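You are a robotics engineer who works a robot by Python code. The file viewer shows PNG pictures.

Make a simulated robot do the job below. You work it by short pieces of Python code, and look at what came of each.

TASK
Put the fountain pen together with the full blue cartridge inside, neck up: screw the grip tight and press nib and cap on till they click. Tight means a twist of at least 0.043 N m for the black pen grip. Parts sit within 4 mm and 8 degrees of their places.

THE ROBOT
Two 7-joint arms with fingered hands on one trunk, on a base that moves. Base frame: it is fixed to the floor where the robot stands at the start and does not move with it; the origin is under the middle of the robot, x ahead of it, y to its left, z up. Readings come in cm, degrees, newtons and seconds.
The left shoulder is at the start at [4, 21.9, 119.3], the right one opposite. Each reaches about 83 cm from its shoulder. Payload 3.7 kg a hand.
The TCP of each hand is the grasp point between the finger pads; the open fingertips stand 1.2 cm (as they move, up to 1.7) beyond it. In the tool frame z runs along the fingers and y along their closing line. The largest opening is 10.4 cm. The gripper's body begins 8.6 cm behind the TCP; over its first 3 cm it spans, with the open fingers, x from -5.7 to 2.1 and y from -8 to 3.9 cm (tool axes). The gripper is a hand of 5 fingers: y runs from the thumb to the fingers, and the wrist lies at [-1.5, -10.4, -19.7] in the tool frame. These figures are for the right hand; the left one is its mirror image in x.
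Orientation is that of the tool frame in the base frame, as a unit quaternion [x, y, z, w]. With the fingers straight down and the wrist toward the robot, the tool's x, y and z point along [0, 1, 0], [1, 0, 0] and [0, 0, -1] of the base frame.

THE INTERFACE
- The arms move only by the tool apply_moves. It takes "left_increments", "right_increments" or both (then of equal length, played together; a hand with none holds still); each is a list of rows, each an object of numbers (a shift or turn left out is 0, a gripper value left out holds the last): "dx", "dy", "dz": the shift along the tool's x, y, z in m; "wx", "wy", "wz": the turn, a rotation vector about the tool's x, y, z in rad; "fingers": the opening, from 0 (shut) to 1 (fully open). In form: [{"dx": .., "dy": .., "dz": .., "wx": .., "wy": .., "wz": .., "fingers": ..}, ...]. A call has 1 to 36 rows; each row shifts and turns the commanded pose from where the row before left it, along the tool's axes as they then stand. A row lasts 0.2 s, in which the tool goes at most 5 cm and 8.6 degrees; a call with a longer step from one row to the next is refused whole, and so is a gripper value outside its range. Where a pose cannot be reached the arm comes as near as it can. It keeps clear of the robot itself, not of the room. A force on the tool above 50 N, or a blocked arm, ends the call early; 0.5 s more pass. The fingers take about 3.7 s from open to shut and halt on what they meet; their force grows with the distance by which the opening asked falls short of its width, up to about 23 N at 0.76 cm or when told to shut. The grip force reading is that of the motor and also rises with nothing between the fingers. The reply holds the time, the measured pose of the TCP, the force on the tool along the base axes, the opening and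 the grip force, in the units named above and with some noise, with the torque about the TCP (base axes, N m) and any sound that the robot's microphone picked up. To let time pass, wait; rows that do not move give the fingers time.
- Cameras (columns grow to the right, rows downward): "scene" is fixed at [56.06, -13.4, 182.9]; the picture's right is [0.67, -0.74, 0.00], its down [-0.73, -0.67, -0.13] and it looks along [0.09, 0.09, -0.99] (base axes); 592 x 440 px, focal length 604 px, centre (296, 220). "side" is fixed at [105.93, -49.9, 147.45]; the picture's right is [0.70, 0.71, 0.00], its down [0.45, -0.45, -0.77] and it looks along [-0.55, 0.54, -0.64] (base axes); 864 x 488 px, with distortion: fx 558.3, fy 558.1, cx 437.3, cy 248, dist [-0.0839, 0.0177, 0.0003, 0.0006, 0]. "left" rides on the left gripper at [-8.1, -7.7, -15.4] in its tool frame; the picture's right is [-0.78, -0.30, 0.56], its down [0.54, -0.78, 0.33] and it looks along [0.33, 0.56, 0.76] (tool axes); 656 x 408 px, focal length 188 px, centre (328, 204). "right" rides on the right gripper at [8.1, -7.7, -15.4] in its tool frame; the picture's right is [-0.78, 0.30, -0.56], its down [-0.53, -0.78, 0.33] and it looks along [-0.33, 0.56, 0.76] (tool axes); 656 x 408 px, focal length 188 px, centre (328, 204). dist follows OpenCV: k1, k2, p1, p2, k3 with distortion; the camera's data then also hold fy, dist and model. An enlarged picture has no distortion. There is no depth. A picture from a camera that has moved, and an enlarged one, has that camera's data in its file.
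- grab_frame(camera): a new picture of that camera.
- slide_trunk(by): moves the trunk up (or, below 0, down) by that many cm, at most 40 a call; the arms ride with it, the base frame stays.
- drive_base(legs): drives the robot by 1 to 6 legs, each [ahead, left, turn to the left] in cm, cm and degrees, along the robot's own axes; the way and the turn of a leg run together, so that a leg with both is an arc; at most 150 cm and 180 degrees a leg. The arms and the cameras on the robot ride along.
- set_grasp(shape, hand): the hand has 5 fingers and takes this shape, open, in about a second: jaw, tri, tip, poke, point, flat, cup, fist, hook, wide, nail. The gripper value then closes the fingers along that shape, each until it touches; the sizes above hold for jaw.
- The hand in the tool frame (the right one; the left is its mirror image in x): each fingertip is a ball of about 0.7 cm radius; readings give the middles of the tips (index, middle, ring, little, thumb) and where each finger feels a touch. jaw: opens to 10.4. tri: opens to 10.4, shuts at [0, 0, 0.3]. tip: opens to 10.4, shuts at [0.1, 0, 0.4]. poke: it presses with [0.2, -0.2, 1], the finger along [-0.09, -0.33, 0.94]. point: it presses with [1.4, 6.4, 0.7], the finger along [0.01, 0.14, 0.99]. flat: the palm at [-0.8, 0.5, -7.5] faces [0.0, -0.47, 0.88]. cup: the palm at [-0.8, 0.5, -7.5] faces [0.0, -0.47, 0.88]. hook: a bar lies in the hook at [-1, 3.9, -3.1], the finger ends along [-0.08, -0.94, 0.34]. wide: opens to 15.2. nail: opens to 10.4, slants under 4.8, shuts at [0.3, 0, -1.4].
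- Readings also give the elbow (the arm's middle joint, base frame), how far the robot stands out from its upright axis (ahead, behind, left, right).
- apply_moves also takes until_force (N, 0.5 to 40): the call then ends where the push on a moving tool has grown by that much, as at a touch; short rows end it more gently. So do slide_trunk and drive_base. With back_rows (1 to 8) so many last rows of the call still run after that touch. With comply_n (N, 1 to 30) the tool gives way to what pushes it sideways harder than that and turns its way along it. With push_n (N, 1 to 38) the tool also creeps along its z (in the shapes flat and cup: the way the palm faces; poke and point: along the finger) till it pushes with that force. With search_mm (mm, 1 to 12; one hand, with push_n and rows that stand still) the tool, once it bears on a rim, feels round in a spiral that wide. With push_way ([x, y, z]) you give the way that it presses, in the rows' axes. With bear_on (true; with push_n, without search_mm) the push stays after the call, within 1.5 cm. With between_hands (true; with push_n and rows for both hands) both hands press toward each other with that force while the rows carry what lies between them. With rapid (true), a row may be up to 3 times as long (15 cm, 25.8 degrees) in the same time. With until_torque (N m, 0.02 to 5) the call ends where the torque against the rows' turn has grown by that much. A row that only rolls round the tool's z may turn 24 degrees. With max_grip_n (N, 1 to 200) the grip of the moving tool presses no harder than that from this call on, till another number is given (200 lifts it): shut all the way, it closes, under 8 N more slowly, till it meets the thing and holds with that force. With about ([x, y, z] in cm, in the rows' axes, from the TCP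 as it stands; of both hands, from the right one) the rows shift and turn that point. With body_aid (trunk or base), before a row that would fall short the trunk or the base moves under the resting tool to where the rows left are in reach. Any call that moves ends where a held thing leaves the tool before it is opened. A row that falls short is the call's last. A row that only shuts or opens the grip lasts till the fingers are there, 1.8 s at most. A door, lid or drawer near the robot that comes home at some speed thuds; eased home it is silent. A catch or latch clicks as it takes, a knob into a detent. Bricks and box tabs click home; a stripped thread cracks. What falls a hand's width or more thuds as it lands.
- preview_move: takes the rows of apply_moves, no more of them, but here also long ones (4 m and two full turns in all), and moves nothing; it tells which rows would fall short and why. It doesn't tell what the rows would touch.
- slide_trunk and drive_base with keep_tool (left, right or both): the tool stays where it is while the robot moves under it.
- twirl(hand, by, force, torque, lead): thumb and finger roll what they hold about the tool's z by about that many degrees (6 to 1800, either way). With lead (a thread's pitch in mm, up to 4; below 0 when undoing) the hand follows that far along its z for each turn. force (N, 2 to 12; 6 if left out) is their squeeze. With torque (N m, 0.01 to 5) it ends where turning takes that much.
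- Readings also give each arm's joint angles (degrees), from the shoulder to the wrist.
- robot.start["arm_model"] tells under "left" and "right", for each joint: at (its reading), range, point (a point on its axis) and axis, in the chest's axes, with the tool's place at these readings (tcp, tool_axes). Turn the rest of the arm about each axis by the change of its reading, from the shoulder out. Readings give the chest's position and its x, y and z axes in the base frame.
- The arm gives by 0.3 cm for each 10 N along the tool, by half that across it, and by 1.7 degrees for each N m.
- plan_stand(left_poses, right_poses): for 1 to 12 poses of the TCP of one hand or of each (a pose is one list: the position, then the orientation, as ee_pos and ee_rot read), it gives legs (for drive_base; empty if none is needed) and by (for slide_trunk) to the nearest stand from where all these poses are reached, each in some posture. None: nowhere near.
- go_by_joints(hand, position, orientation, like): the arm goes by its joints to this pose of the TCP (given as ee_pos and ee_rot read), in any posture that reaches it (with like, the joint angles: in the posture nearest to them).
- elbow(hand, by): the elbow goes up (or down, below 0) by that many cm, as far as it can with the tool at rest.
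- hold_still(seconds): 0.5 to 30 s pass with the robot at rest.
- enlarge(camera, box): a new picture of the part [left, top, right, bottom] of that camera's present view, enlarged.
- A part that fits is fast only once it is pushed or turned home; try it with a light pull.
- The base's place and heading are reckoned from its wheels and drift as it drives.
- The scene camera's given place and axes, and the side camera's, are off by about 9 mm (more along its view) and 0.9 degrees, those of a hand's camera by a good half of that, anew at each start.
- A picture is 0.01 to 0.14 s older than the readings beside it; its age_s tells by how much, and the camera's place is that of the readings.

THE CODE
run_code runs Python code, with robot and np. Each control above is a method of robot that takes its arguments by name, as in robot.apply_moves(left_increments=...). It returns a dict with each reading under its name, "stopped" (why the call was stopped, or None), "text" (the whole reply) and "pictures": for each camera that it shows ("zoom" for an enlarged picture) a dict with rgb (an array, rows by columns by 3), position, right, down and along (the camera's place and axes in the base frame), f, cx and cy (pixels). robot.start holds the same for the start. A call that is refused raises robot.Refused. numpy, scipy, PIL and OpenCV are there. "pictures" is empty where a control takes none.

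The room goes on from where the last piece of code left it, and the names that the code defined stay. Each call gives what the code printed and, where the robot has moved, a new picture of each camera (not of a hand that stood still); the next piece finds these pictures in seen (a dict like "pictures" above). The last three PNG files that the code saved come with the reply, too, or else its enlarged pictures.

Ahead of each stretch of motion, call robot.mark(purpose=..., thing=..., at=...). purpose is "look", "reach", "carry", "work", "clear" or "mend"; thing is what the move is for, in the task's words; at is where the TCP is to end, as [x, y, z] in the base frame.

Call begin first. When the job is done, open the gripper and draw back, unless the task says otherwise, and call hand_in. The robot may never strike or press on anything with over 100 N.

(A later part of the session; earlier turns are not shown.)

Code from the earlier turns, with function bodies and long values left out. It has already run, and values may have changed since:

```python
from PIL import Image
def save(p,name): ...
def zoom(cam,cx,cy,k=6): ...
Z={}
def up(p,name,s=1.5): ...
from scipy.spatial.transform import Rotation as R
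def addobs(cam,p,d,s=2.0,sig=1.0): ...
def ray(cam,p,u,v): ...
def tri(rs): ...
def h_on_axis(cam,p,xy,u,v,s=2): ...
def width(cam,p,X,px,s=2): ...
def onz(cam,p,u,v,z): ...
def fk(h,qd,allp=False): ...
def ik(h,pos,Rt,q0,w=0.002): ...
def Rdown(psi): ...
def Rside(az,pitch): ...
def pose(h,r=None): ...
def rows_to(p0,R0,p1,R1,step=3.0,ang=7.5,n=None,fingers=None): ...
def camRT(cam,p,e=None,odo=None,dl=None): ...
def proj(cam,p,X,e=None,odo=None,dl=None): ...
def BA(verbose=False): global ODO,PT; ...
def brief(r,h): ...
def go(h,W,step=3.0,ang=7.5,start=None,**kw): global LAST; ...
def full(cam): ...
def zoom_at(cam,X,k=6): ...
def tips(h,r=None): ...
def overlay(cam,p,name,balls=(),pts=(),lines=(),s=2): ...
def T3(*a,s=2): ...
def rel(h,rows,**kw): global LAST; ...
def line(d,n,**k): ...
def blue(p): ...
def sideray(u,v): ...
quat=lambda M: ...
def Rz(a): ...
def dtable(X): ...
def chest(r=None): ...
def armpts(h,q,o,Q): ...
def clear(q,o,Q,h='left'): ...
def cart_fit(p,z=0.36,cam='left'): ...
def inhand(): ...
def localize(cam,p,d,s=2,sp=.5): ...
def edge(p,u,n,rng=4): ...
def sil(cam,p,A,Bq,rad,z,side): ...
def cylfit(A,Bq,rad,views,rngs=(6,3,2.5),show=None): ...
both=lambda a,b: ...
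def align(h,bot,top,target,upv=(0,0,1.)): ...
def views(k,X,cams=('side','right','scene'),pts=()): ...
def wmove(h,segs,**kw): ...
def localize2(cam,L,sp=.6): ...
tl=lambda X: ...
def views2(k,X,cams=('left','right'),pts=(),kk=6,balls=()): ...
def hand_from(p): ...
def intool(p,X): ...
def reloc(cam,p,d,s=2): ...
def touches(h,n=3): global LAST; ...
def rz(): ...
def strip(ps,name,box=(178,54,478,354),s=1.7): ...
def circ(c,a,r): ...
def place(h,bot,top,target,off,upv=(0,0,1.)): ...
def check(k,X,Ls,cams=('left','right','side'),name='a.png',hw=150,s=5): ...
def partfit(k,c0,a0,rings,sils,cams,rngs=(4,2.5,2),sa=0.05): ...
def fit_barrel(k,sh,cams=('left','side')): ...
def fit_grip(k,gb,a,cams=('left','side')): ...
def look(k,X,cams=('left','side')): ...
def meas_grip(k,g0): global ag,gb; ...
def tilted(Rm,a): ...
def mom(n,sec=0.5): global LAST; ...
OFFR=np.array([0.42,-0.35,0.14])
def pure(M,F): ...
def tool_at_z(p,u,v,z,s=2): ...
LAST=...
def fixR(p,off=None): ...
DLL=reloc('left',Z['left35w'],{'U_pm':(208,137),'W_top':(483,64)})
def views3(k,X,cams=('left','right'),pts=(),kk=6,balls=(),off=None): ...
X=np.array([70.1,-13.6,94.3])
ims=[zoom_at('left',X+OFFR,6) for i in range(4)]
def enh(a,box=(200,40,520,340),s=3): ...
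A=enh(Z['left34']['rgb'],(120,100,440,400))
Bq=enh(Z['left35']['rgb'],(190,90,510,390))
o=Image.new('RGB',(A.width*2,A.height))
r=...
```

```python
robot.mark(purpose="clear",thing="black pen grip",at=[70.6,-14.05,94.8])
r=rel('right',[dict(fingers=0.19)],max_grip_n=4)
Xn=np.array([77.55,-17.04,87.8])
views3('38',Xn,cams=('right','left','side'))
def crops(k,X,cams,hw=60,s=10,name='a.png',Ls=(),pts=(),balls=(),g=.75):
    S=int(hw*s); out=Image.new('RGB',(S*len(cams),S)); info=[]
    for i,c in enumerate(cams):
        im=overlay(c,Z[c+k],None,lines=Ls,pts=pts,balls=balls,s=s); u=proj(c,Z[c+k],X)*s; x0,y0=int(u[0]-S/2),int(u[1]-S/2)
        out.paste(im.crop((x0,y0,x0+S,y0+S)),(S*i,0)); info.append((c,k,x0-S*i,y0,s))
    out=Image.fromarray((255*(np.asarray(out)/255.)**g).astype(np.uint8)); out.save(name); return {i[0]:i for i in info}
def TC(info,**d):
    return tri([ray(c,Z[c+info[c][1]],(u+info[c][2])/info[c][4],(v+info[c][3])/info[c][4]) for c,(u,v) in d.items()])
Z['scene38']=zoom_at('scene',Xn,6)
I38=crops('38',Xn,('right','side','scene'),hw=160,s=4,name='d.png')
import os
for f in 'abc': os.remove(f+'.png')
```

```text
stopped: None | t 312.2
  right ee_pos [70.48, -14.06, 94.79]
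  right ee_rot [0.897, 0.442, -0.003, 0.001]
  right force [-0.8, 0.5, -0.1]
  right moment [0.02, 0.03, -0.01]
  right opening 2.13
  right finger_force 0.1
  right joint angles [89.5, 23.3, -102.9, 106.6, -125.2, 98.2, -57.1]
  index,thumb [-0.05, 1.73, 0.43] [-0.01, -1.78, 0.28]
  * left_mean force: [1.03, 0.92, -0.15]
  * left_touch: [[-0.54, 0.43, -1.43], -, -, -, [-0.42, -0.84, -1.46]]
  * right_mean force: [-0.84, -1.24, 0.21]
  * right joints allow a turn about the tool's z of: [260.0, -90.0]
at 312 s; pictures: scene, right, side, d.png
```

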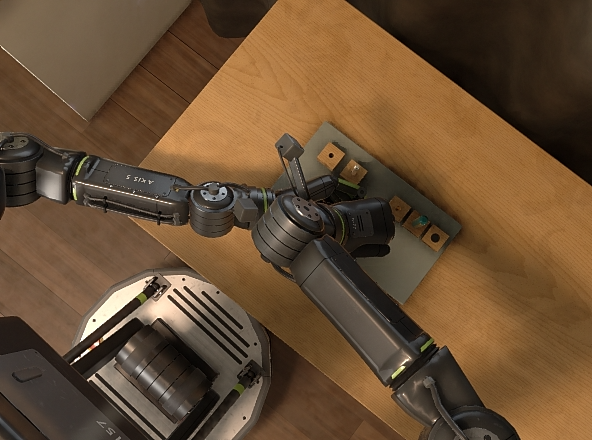

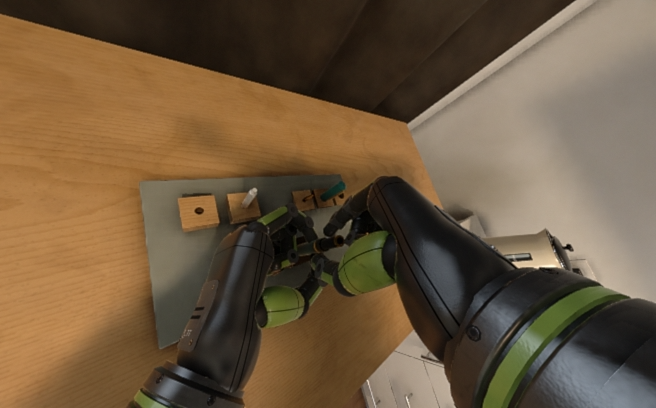

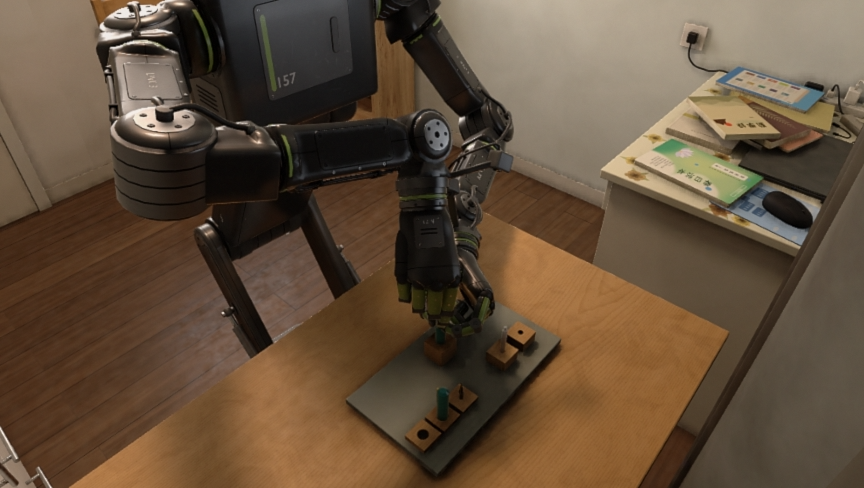

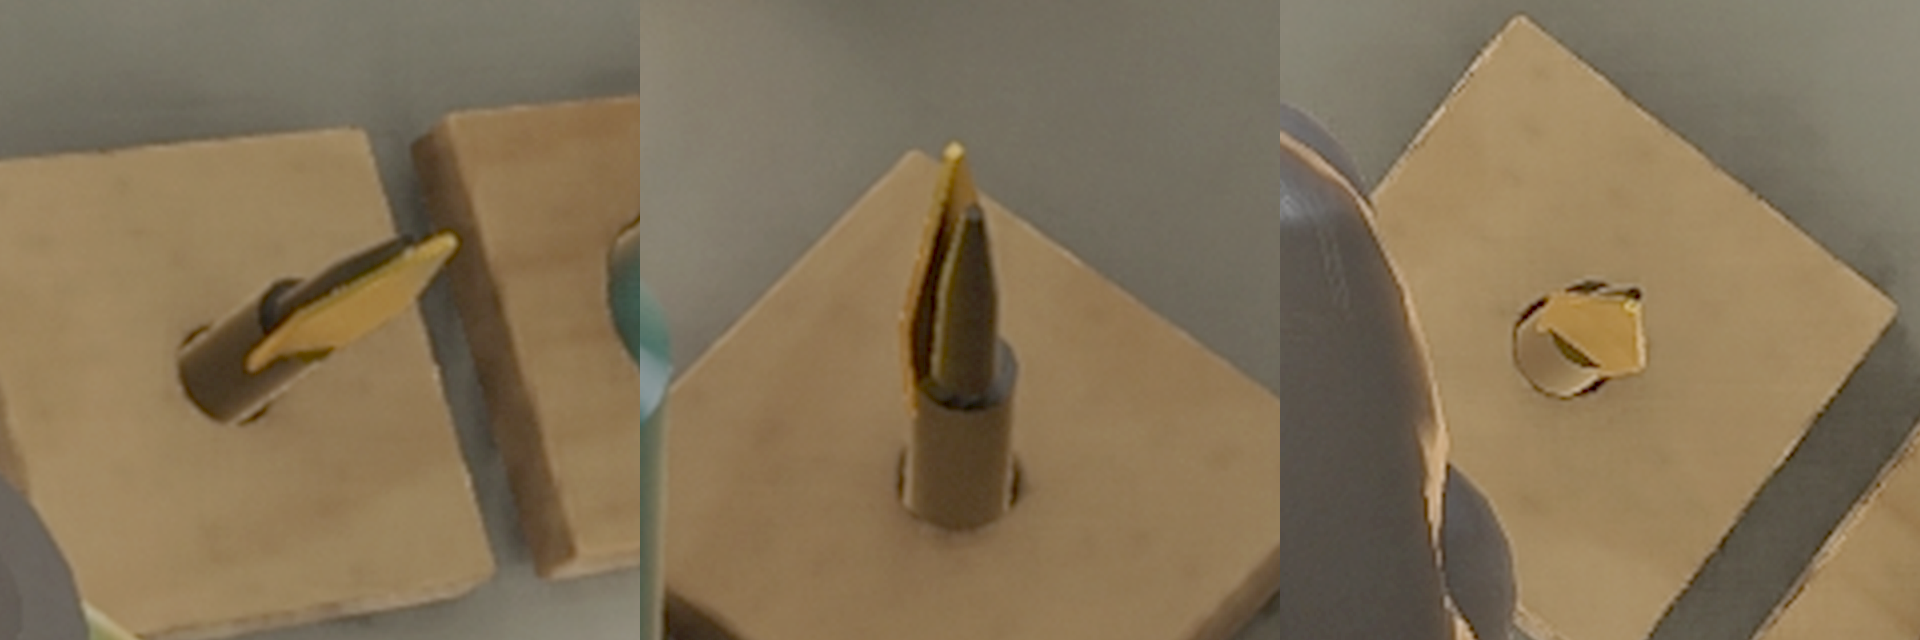

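```python
print(LAST['right_fingertips'])
dip=T3(('right','36',960,345),('left','36',1000,138)); print('mid DIP face',dip,intool(Z['right36'],dip[0]))
p=Z['right38']
i=I38['right']; uv=lambda u,v:((u+i[2])/2,(v+i[3])/2)
print({n:(proj('right',p,PT[n])*4-[i[2],i[3]]).round().tolist() for n in ('N_top','N_pm','C_pp','C_mp')})
reloc('right',p,{'N_top':uv(455,240),'N_pm':uv(363,127),'C_pp':uv(447,113),'C_mp':uv(577,560)})
print('off',pose('right')[0]-hand_from(p)[0])
print('tip',TC(I38,right=(453,240),side=(953,150),scene=(1634,306)))
print('feed tip',TC(I38,right=(408,240),side=(973,210),scene=(1636,293)))
print('collar top',TC(I38,side=(965,370),right=(300,322)))
print('hole',TC(I38,side=(959,480),right=(225,373),scene=(1563,345)))
print('shoulder +y',TC(I38,right=(325,293),scene=(1560,292)),'shoulder -y',TC(I38,right=(408,303),scene=(1643,370),side=(903,325)))
print(PT['N_top'],(PT['N_mp']+PT['N_pm'])/2,PT['C_top'])
```

```text
[[-0.05, 1.73, 0.43], [-0.86, -0.29, -4.97], [-2.44, -0.64, -5.7], [-3.63, -0.85, -6.25], [-0.01, -1.78, 0.28]]
mid DIP face (array([ 70.54570947, -13.90887578,  97.60548372]), [0.028, 0.028]) [-0.2   0.41 -2.96]
{'N_top': [443.0, 251.0], 'N_pm': [349.0, 144.0], 'C_pp': [435.0, 134.0], 'C_mp': [568.0, 568.0]}
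right change [-0.05  0.02  0.02] [-0.12 -0.05 -0.08] res 2.0
off [ 0.4603904  -0.39161554  0.20270824]
tip (array([ 77.44095797, -17.06422373,  89.22569368]), [0.01, 0.008, 0.017])
feed tip (array([ 77.60005813, -17.03370716,  88.81544037]), [0.017, 0.01, 0.014])
collar top (array([ 77.60362589, -17.03393564,  87.40112932]), [0.002, 0.002])
hole (array([ 77.60176026, -17.02754316,  86.39150996]), [0.004, 0.022, 0.025])
shoulder +y (array([ 77.42685857, -16.69376007,  88.29476283]), [0.041, 0.041]) shoulder -y (array([ 77.46201284, -17.43494845,  88.04328204]), [0.017, 0.034, 0.018])
[ 77.45838243 -17.06478702  89.24486317] [ 77.60538993 -17.03472647  86.36726356] [ 77.93220752 -20.84779406  91.81845093]
at 312 s; pictures: none, as the robot has not moved
```

```python
def Rlean(psi,th): return Rdown(psi)@R.from_rotvec([0,-np.radians(th),0]).as_matrix()
Rn=Rlean(8,15); print(Rn.round(2))
PIN=np.array([0.05,-0.05,0.38])
Np=np.array([77.54,-17.045,87.95])
pn=Np-Rn@PIN; print('TCP',pn)
tp=lambda X:((np.array(X)-pn)@Rn)
print('pen top',tp([70.2,-13.45,97.15]).round(2),'cap',tp(PT['C_top']).round(2),'left idx',tp([72.5,-13.5,92.5]).round(2))
p0,R0=pose('right'); p0=p0-OFFR
mv=lambda L:[p0+R0@tp(x) for x in L]
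up=np.array([0,0,1.])
Ls=[mv(circ(np.array([70.2,-13.45,z]),up,.55)) for z in (97.15,96,95)]+[mv(circ(PT['C_top']-[0,0,d],up,.72)) for d in (0,1)]
Xc=p0+R0@np.array([0,-3,-6.])
for c,n,k in(('left','a',2),('right','b',2),('side','c',4)):
    q=zoom_at(c,Xc,k)
    if c=='right': fixR(q)
    if c=='left': q['dl']=DLL
    overlay(c,q,n+'.png',lines=Ls)
rows=rows_to(pose('right')[0],R0,pose('right')[0]+[0,0,4.5],R0)+rows_to(pose('right')[0]+[0,0,4.5],R0,pn+OFFR+[0,0,8],Rn)+rows_to(pn+OFFR+[0,0,8],Rn,pn+OFFR,Rn)
print(robot.preview_move(right_increments=rows)['text'])
```

```text
[[-0.13  0.99  0.04]
 [ 0.96  0.14 -0.26]
 [-0.26  0.   -0.97]]
TCP [ 77.5825471  -16.98847353  88.32999277]
pen top [ 2.09 -6.82 -9.69] cap [-4.64 -0.19 -2.37] left idx [ 2.94 -4.55 -5.11]
every row is in reach
right fingertips at the last pose, as now bent (base frame): [[79.9, -17.1, 88.2], [77.8, -16.9, 93.5], [77.6, -18.3, 94.7], [77.6, -19.2, 95.6], [76.4, -17.6, 88.3]]
at 312 s; pictures: scene, side, a.png, b.png, c.png
```

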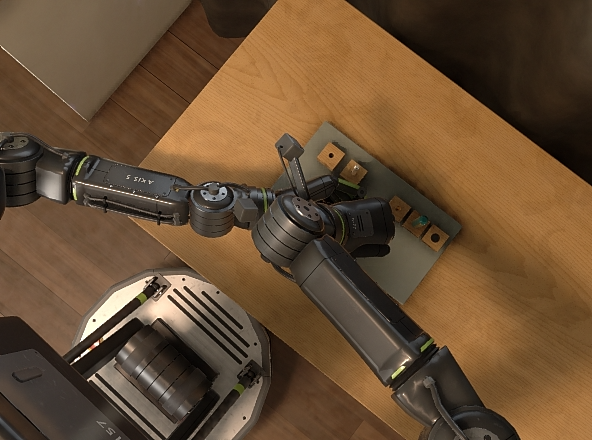

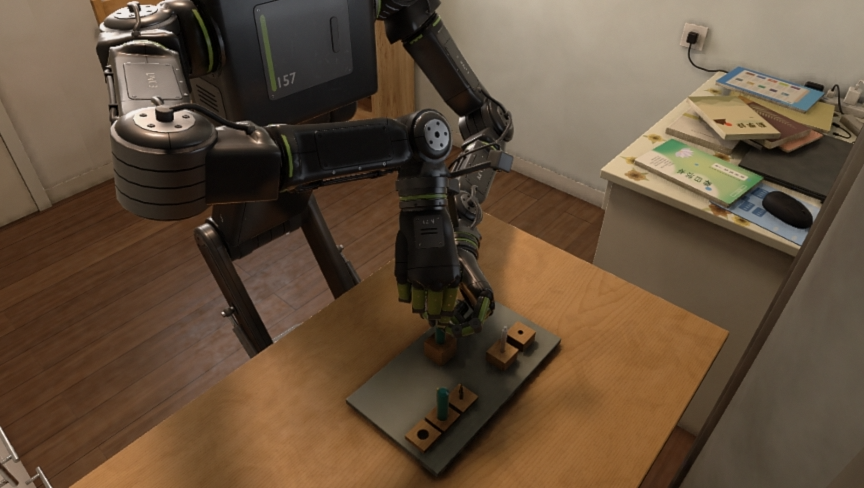

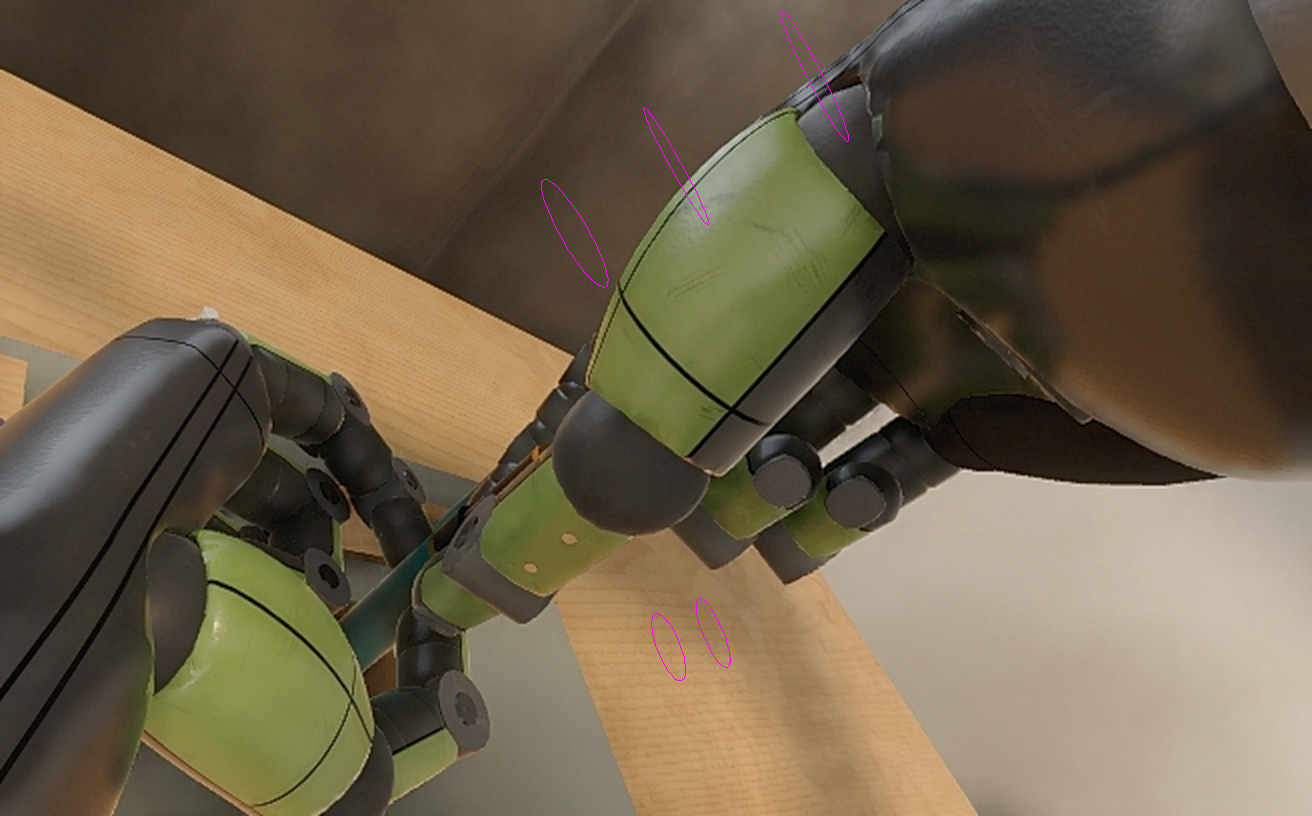

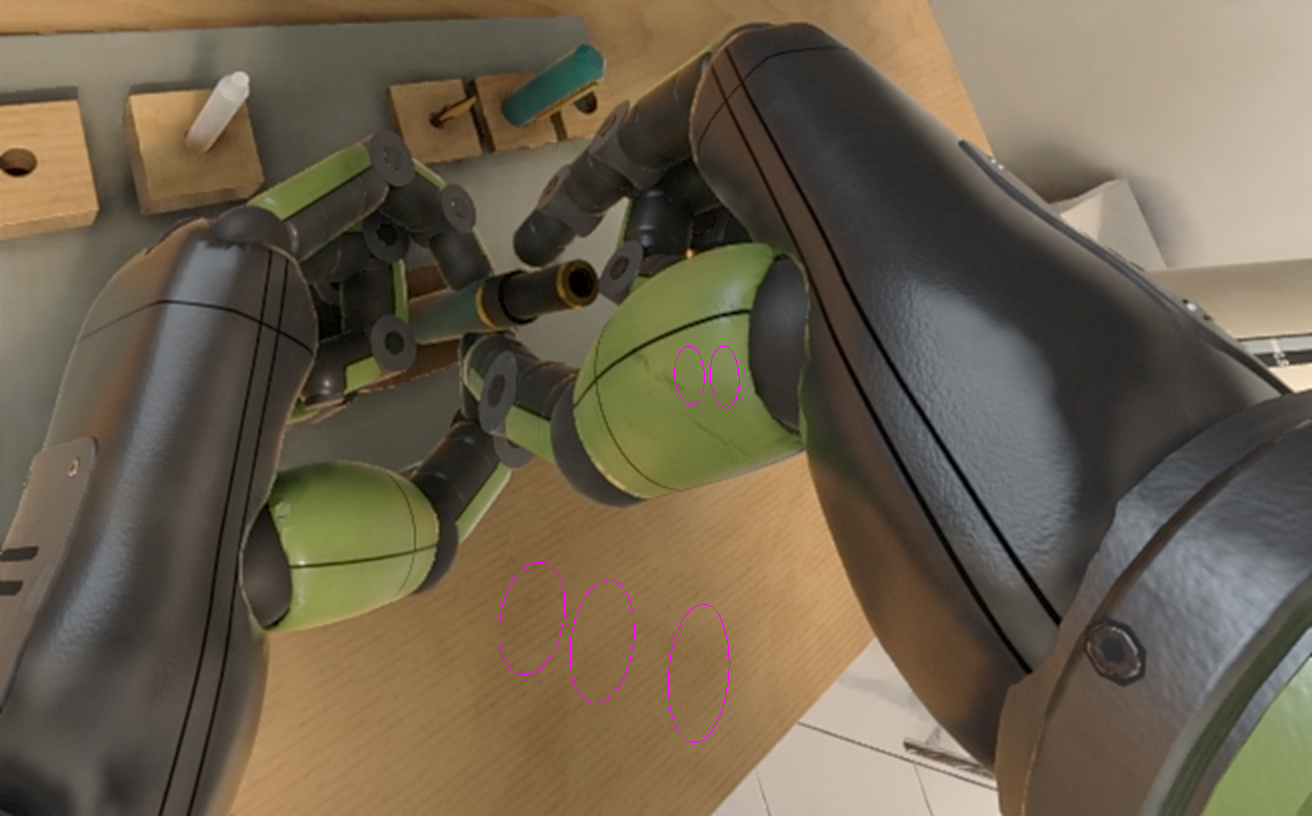

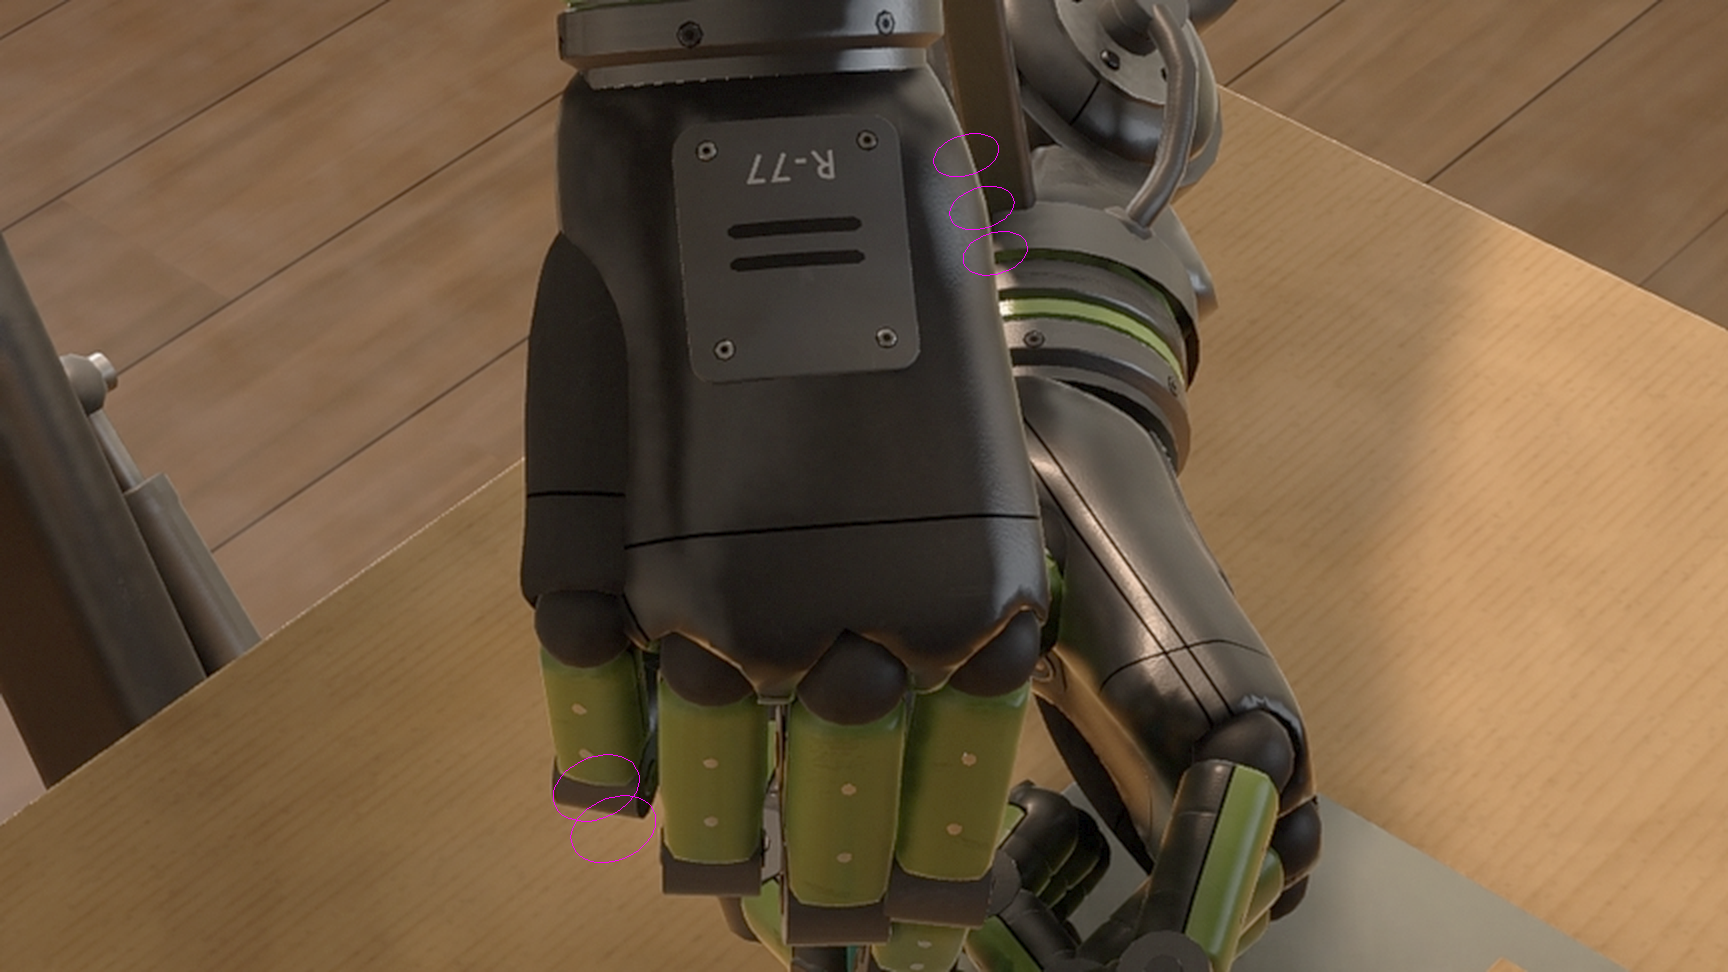

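```python
Rn=Rlean(10,13); OFFK=np.array([0.44,-0.44,0.13])
pn=Np-Rn@PIN
robot.mark(purpose="reach",thing="nib",at=(pn+OFFK).round(2).tolist())
p0,R0=pose('right')
W=[(p0+[0,0.05,4.6],R0,None,1.5),(np.array([76.6,-17.0,98.6]),Rlean(4,11),0.15,3),(pn+OFFK+[0,0,6.5],Rn,None,2),(pn+OFFK+[0,0,2.0],Rn,None,1.2)]
rows=[];pp,RR=p0,R0
for w in W:
    rows+=rows_to(pp,RR,w[0],w[1],step=w[3],fingers=w[2]); pp,RR=w[0],w[1]
print(len(rows))
LAST=robot.apply_moves(right_increments=rows,left_increments=[dict() for _ in rows],max_grip_n=9); brief(LAST,'right'); print(LAST['left_finger_force'],LAST['left_fingertips'])
T=tips('right')-OFFK
views3('39',Xn+[0,0,1.5],cams=('right','left','side'),balls=[(T[0],0.7),(T[4],0.7)],off=OFFK)
```

```text
16
stopped: None | t 315.9
  right ee_pos [78.1, -17.39, 90.73]
  right ee_rot [0.637, 0.763, -0.07, 0.085]
  right force [-0.3, -0.3, -0.3]
  right moment [0.02, -0.01, -0.03]
  right opening 1.48
  right finger_force 0.1
  right joint angles [88.8, 30.8, -109.7, 96.9, -135.7, 64.3, -110.2]
  index,thumb [0.11, 1.58, 0.38] [0.03, -1.56, 0.37]
  * left_touch: [[-0.28, 0.49, -1.45], -, -, -, [-0.26, -0.8, -1.47]]
  * left joints allow a turn about the tool's z of: [330.0, -180.0]
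  * right joints allow a turn about the tool's z of: [130.0, -40.0]
9.0 [[-0.39, 0.93, -1.41], [0.87, -0.19, -5.81], [2.43, -0.36, -6.62], [3.69, -0.6, -7.01], [-0.31, -1.42, -1.51]]
at 316 s; pictures: scene, right, side, a.png, b.png, c.png
```

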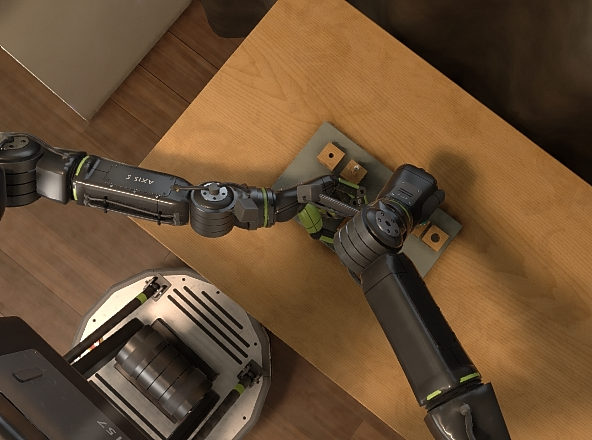

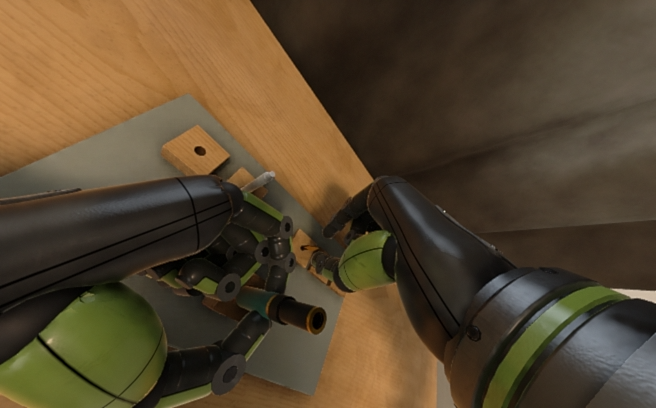

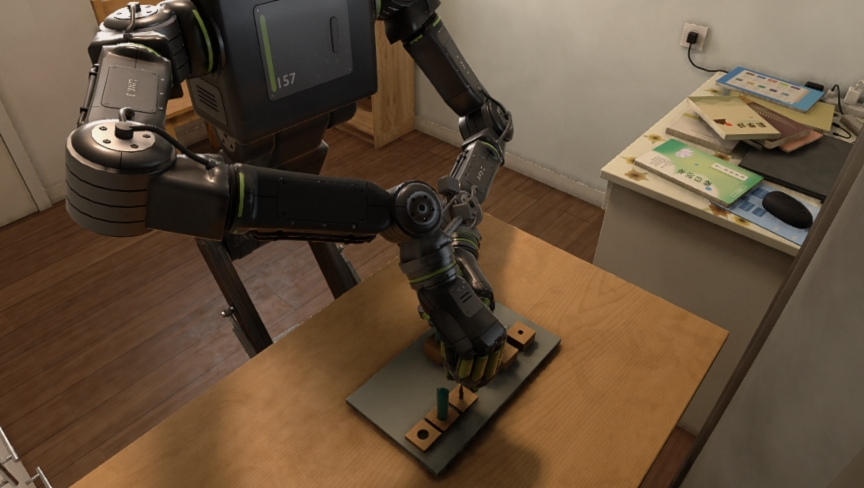

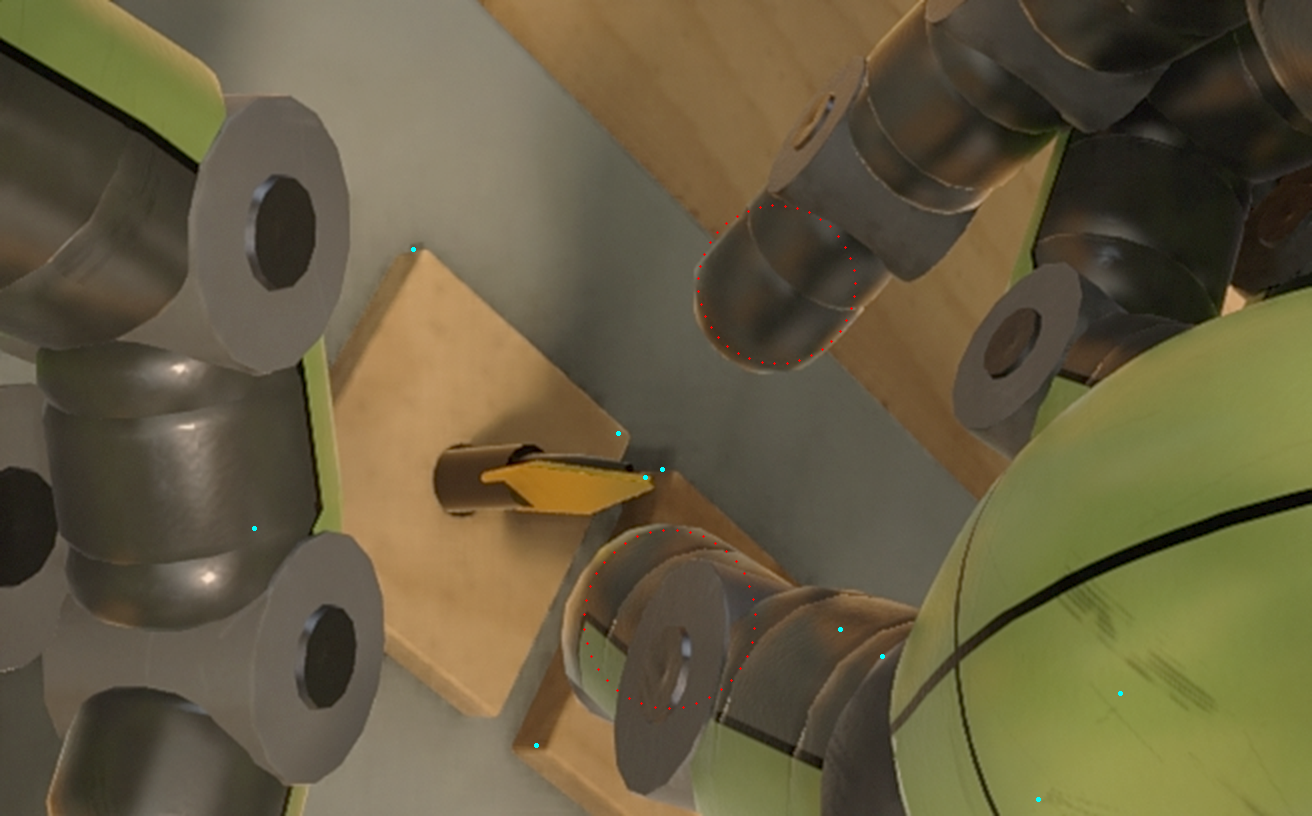

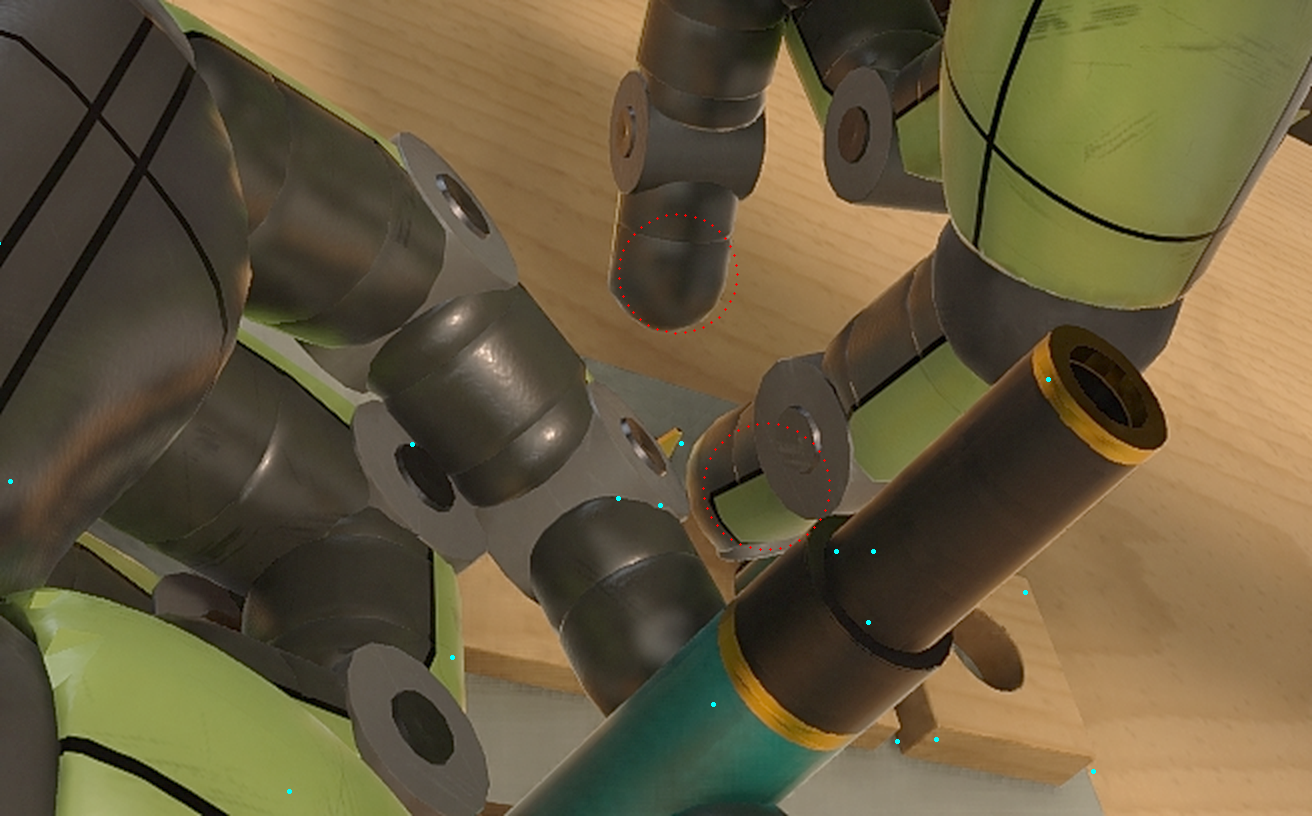

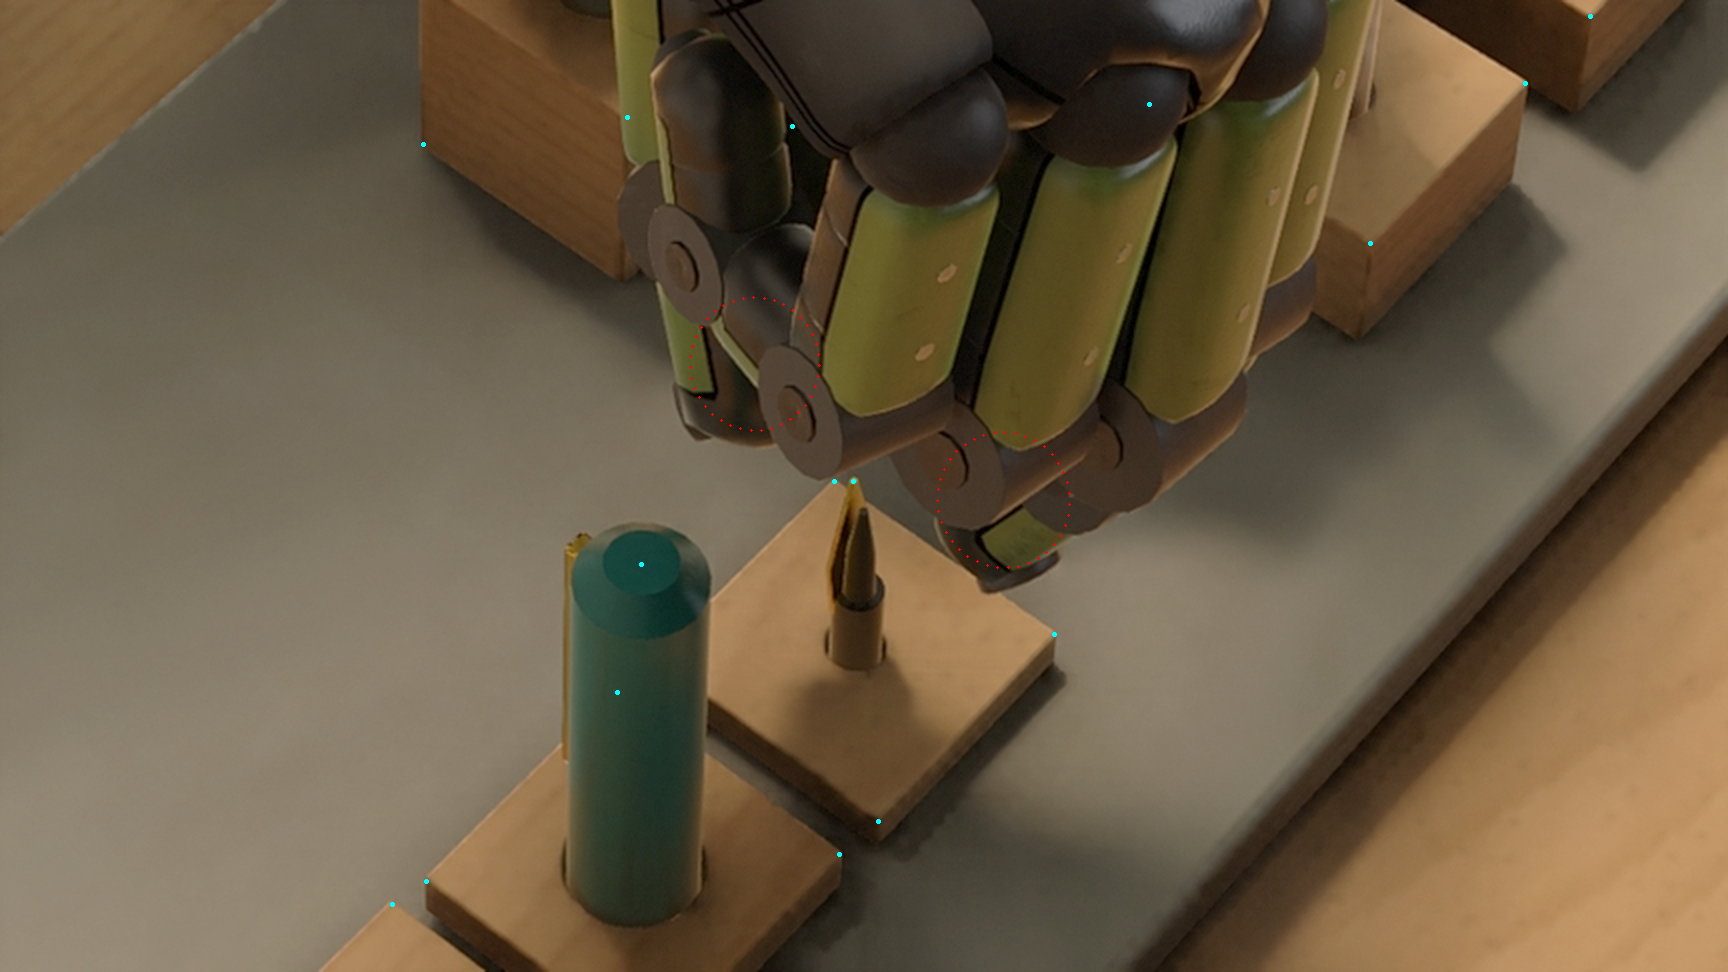

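```python
p=Z['right39']
reloc('right',p,{'N_pp':(423,250),'N_pm':(628,433),'C_pp':(673,470),'N_top':(651,483),'C_mp':(543,748)})
DLL=reloc('left',Z['left39'],{'N_top':(680,432),'G_mm':(1094,757),'G_pm':(1026,578),'C_mm':(899,727)})
th,Mh=hand_from(p); print('hand',th,'off',pose('right')[0]-th, np.degrees(R.from_matrix(Rn.T@Mh).as_rotvec()))
print('pinch now',th+Mh@PIN,'target',Np)
dip=T3(('right','39',327,655),('left','39',643,447)); pip=T3(('right','39',280,232),('left','39',463,205)); print(dip,pip)
d=Np-(th+Mh@PIN); print('move',d)
for X in (dip[0],dip[0]-[0,0,.8],pip[0]): print(((X-th-d)@Mh).round(2))
idx=T3(('right','39',779,290),('left','39',668,271)); print('index ball',idx,intool(p,idx[0]))
tip_ip=T3(('right','39',668,668),('left','39',797,440)); print('thumb IP face',tip_ip,intool(p,tip_ip[0]))
print(LAST['right_fingertips'])
```

```text
right change [-0.   -0.04  0.04] [-0.08 -0.23 -0.08] res 1.9
left change [ 0.02  0.03 -0.01] [-0.29 -0.02  0.16] res 0.7
hand [ 77.65912989 -16.90992757  90.5302745 ] off [ 0.44087011 -0.48007243  0.1997255 ] [ 0.06727122  0.46572459 -0.36588528]
pinch now [ 77.61502168 -16.95221269  90.14859712] target [ 77.54  -17.045  87.95 ]
(array([ 72.91160881, -13.16994033,  92.86250295]), [0.006, 0.006]) (array([ 74.18838246, -11.06583815,  93.57577385]), [0.015, 0.015])
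move [-0.07502168 -0.09278731 -2.19859712]
[ 3.52 -3.92 -5.41]
[ 3.69 -3.92 -4.63]
[ 5.16 -2.29 -6.51]
index ball (array([ 79.35121712, -16.77370944,  89.91596878]), [0.025, 0.025]) [-0.03  1.69  0.63]
thumb IP face (array([ 74.93107241, -16.16991965,  91.84429908]), [0.009, 0.009]) [ 0.9  -2.55 -1.54]
[[0.11, 1.58, 0.38], [-0.93, -0.42, -4.71], [-2.46, -0.74, -5.49], [-3.67, -0.85, -6.26], [0.03, -1.56, 0.37]]
at 316 s; pictures: none, as the robot has not moved
```

```python
g=[robot.grab_frame(camera='right') for i in range(3)]
print([x.get('right_ee_pos') for x in g])
r=wmove('right',[((-0.07,-0.09,-1.2),3),((0,0,-0.9),4)],until_force=3,max_grip_n=4)
T=tips('right')-OFFK
views3('40',Xn,cams=('right','left','side'),balls=[(T[0],0.7),(T[4],0.7)],off=np.array([0.44,-0.48,0.2]))
```

```text
[None, None, None]
stopped: None | t 317.7
  right ee_pos [78.18, -17.51, 88.33]
  right ee_rot [0.637, 0.763, -0.07, 0.085]
  right force [-0.7, -0.1, -0.1]
  right moment [-0.03, 0.01, 0.0]
  right opening 1.48
  right finger_force 0.0
  right joint angles [86.2, 30.0, -110.5, 95.0, -138.3, 62.7, -109.0]
  index,thumb [0.11, 1.58, 0.38] [0.03, -1.56, 0.37]
  * left_touch: [[-0.3, 0.53, -1.23], -, -, -, [-0.31, -0.77, -1.43]]
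  * right joints allow a turn about the tool's z of: [120.0, -40.0]
at 318 s; pictures: scene, right, side, a.png, b.png, c.png
```

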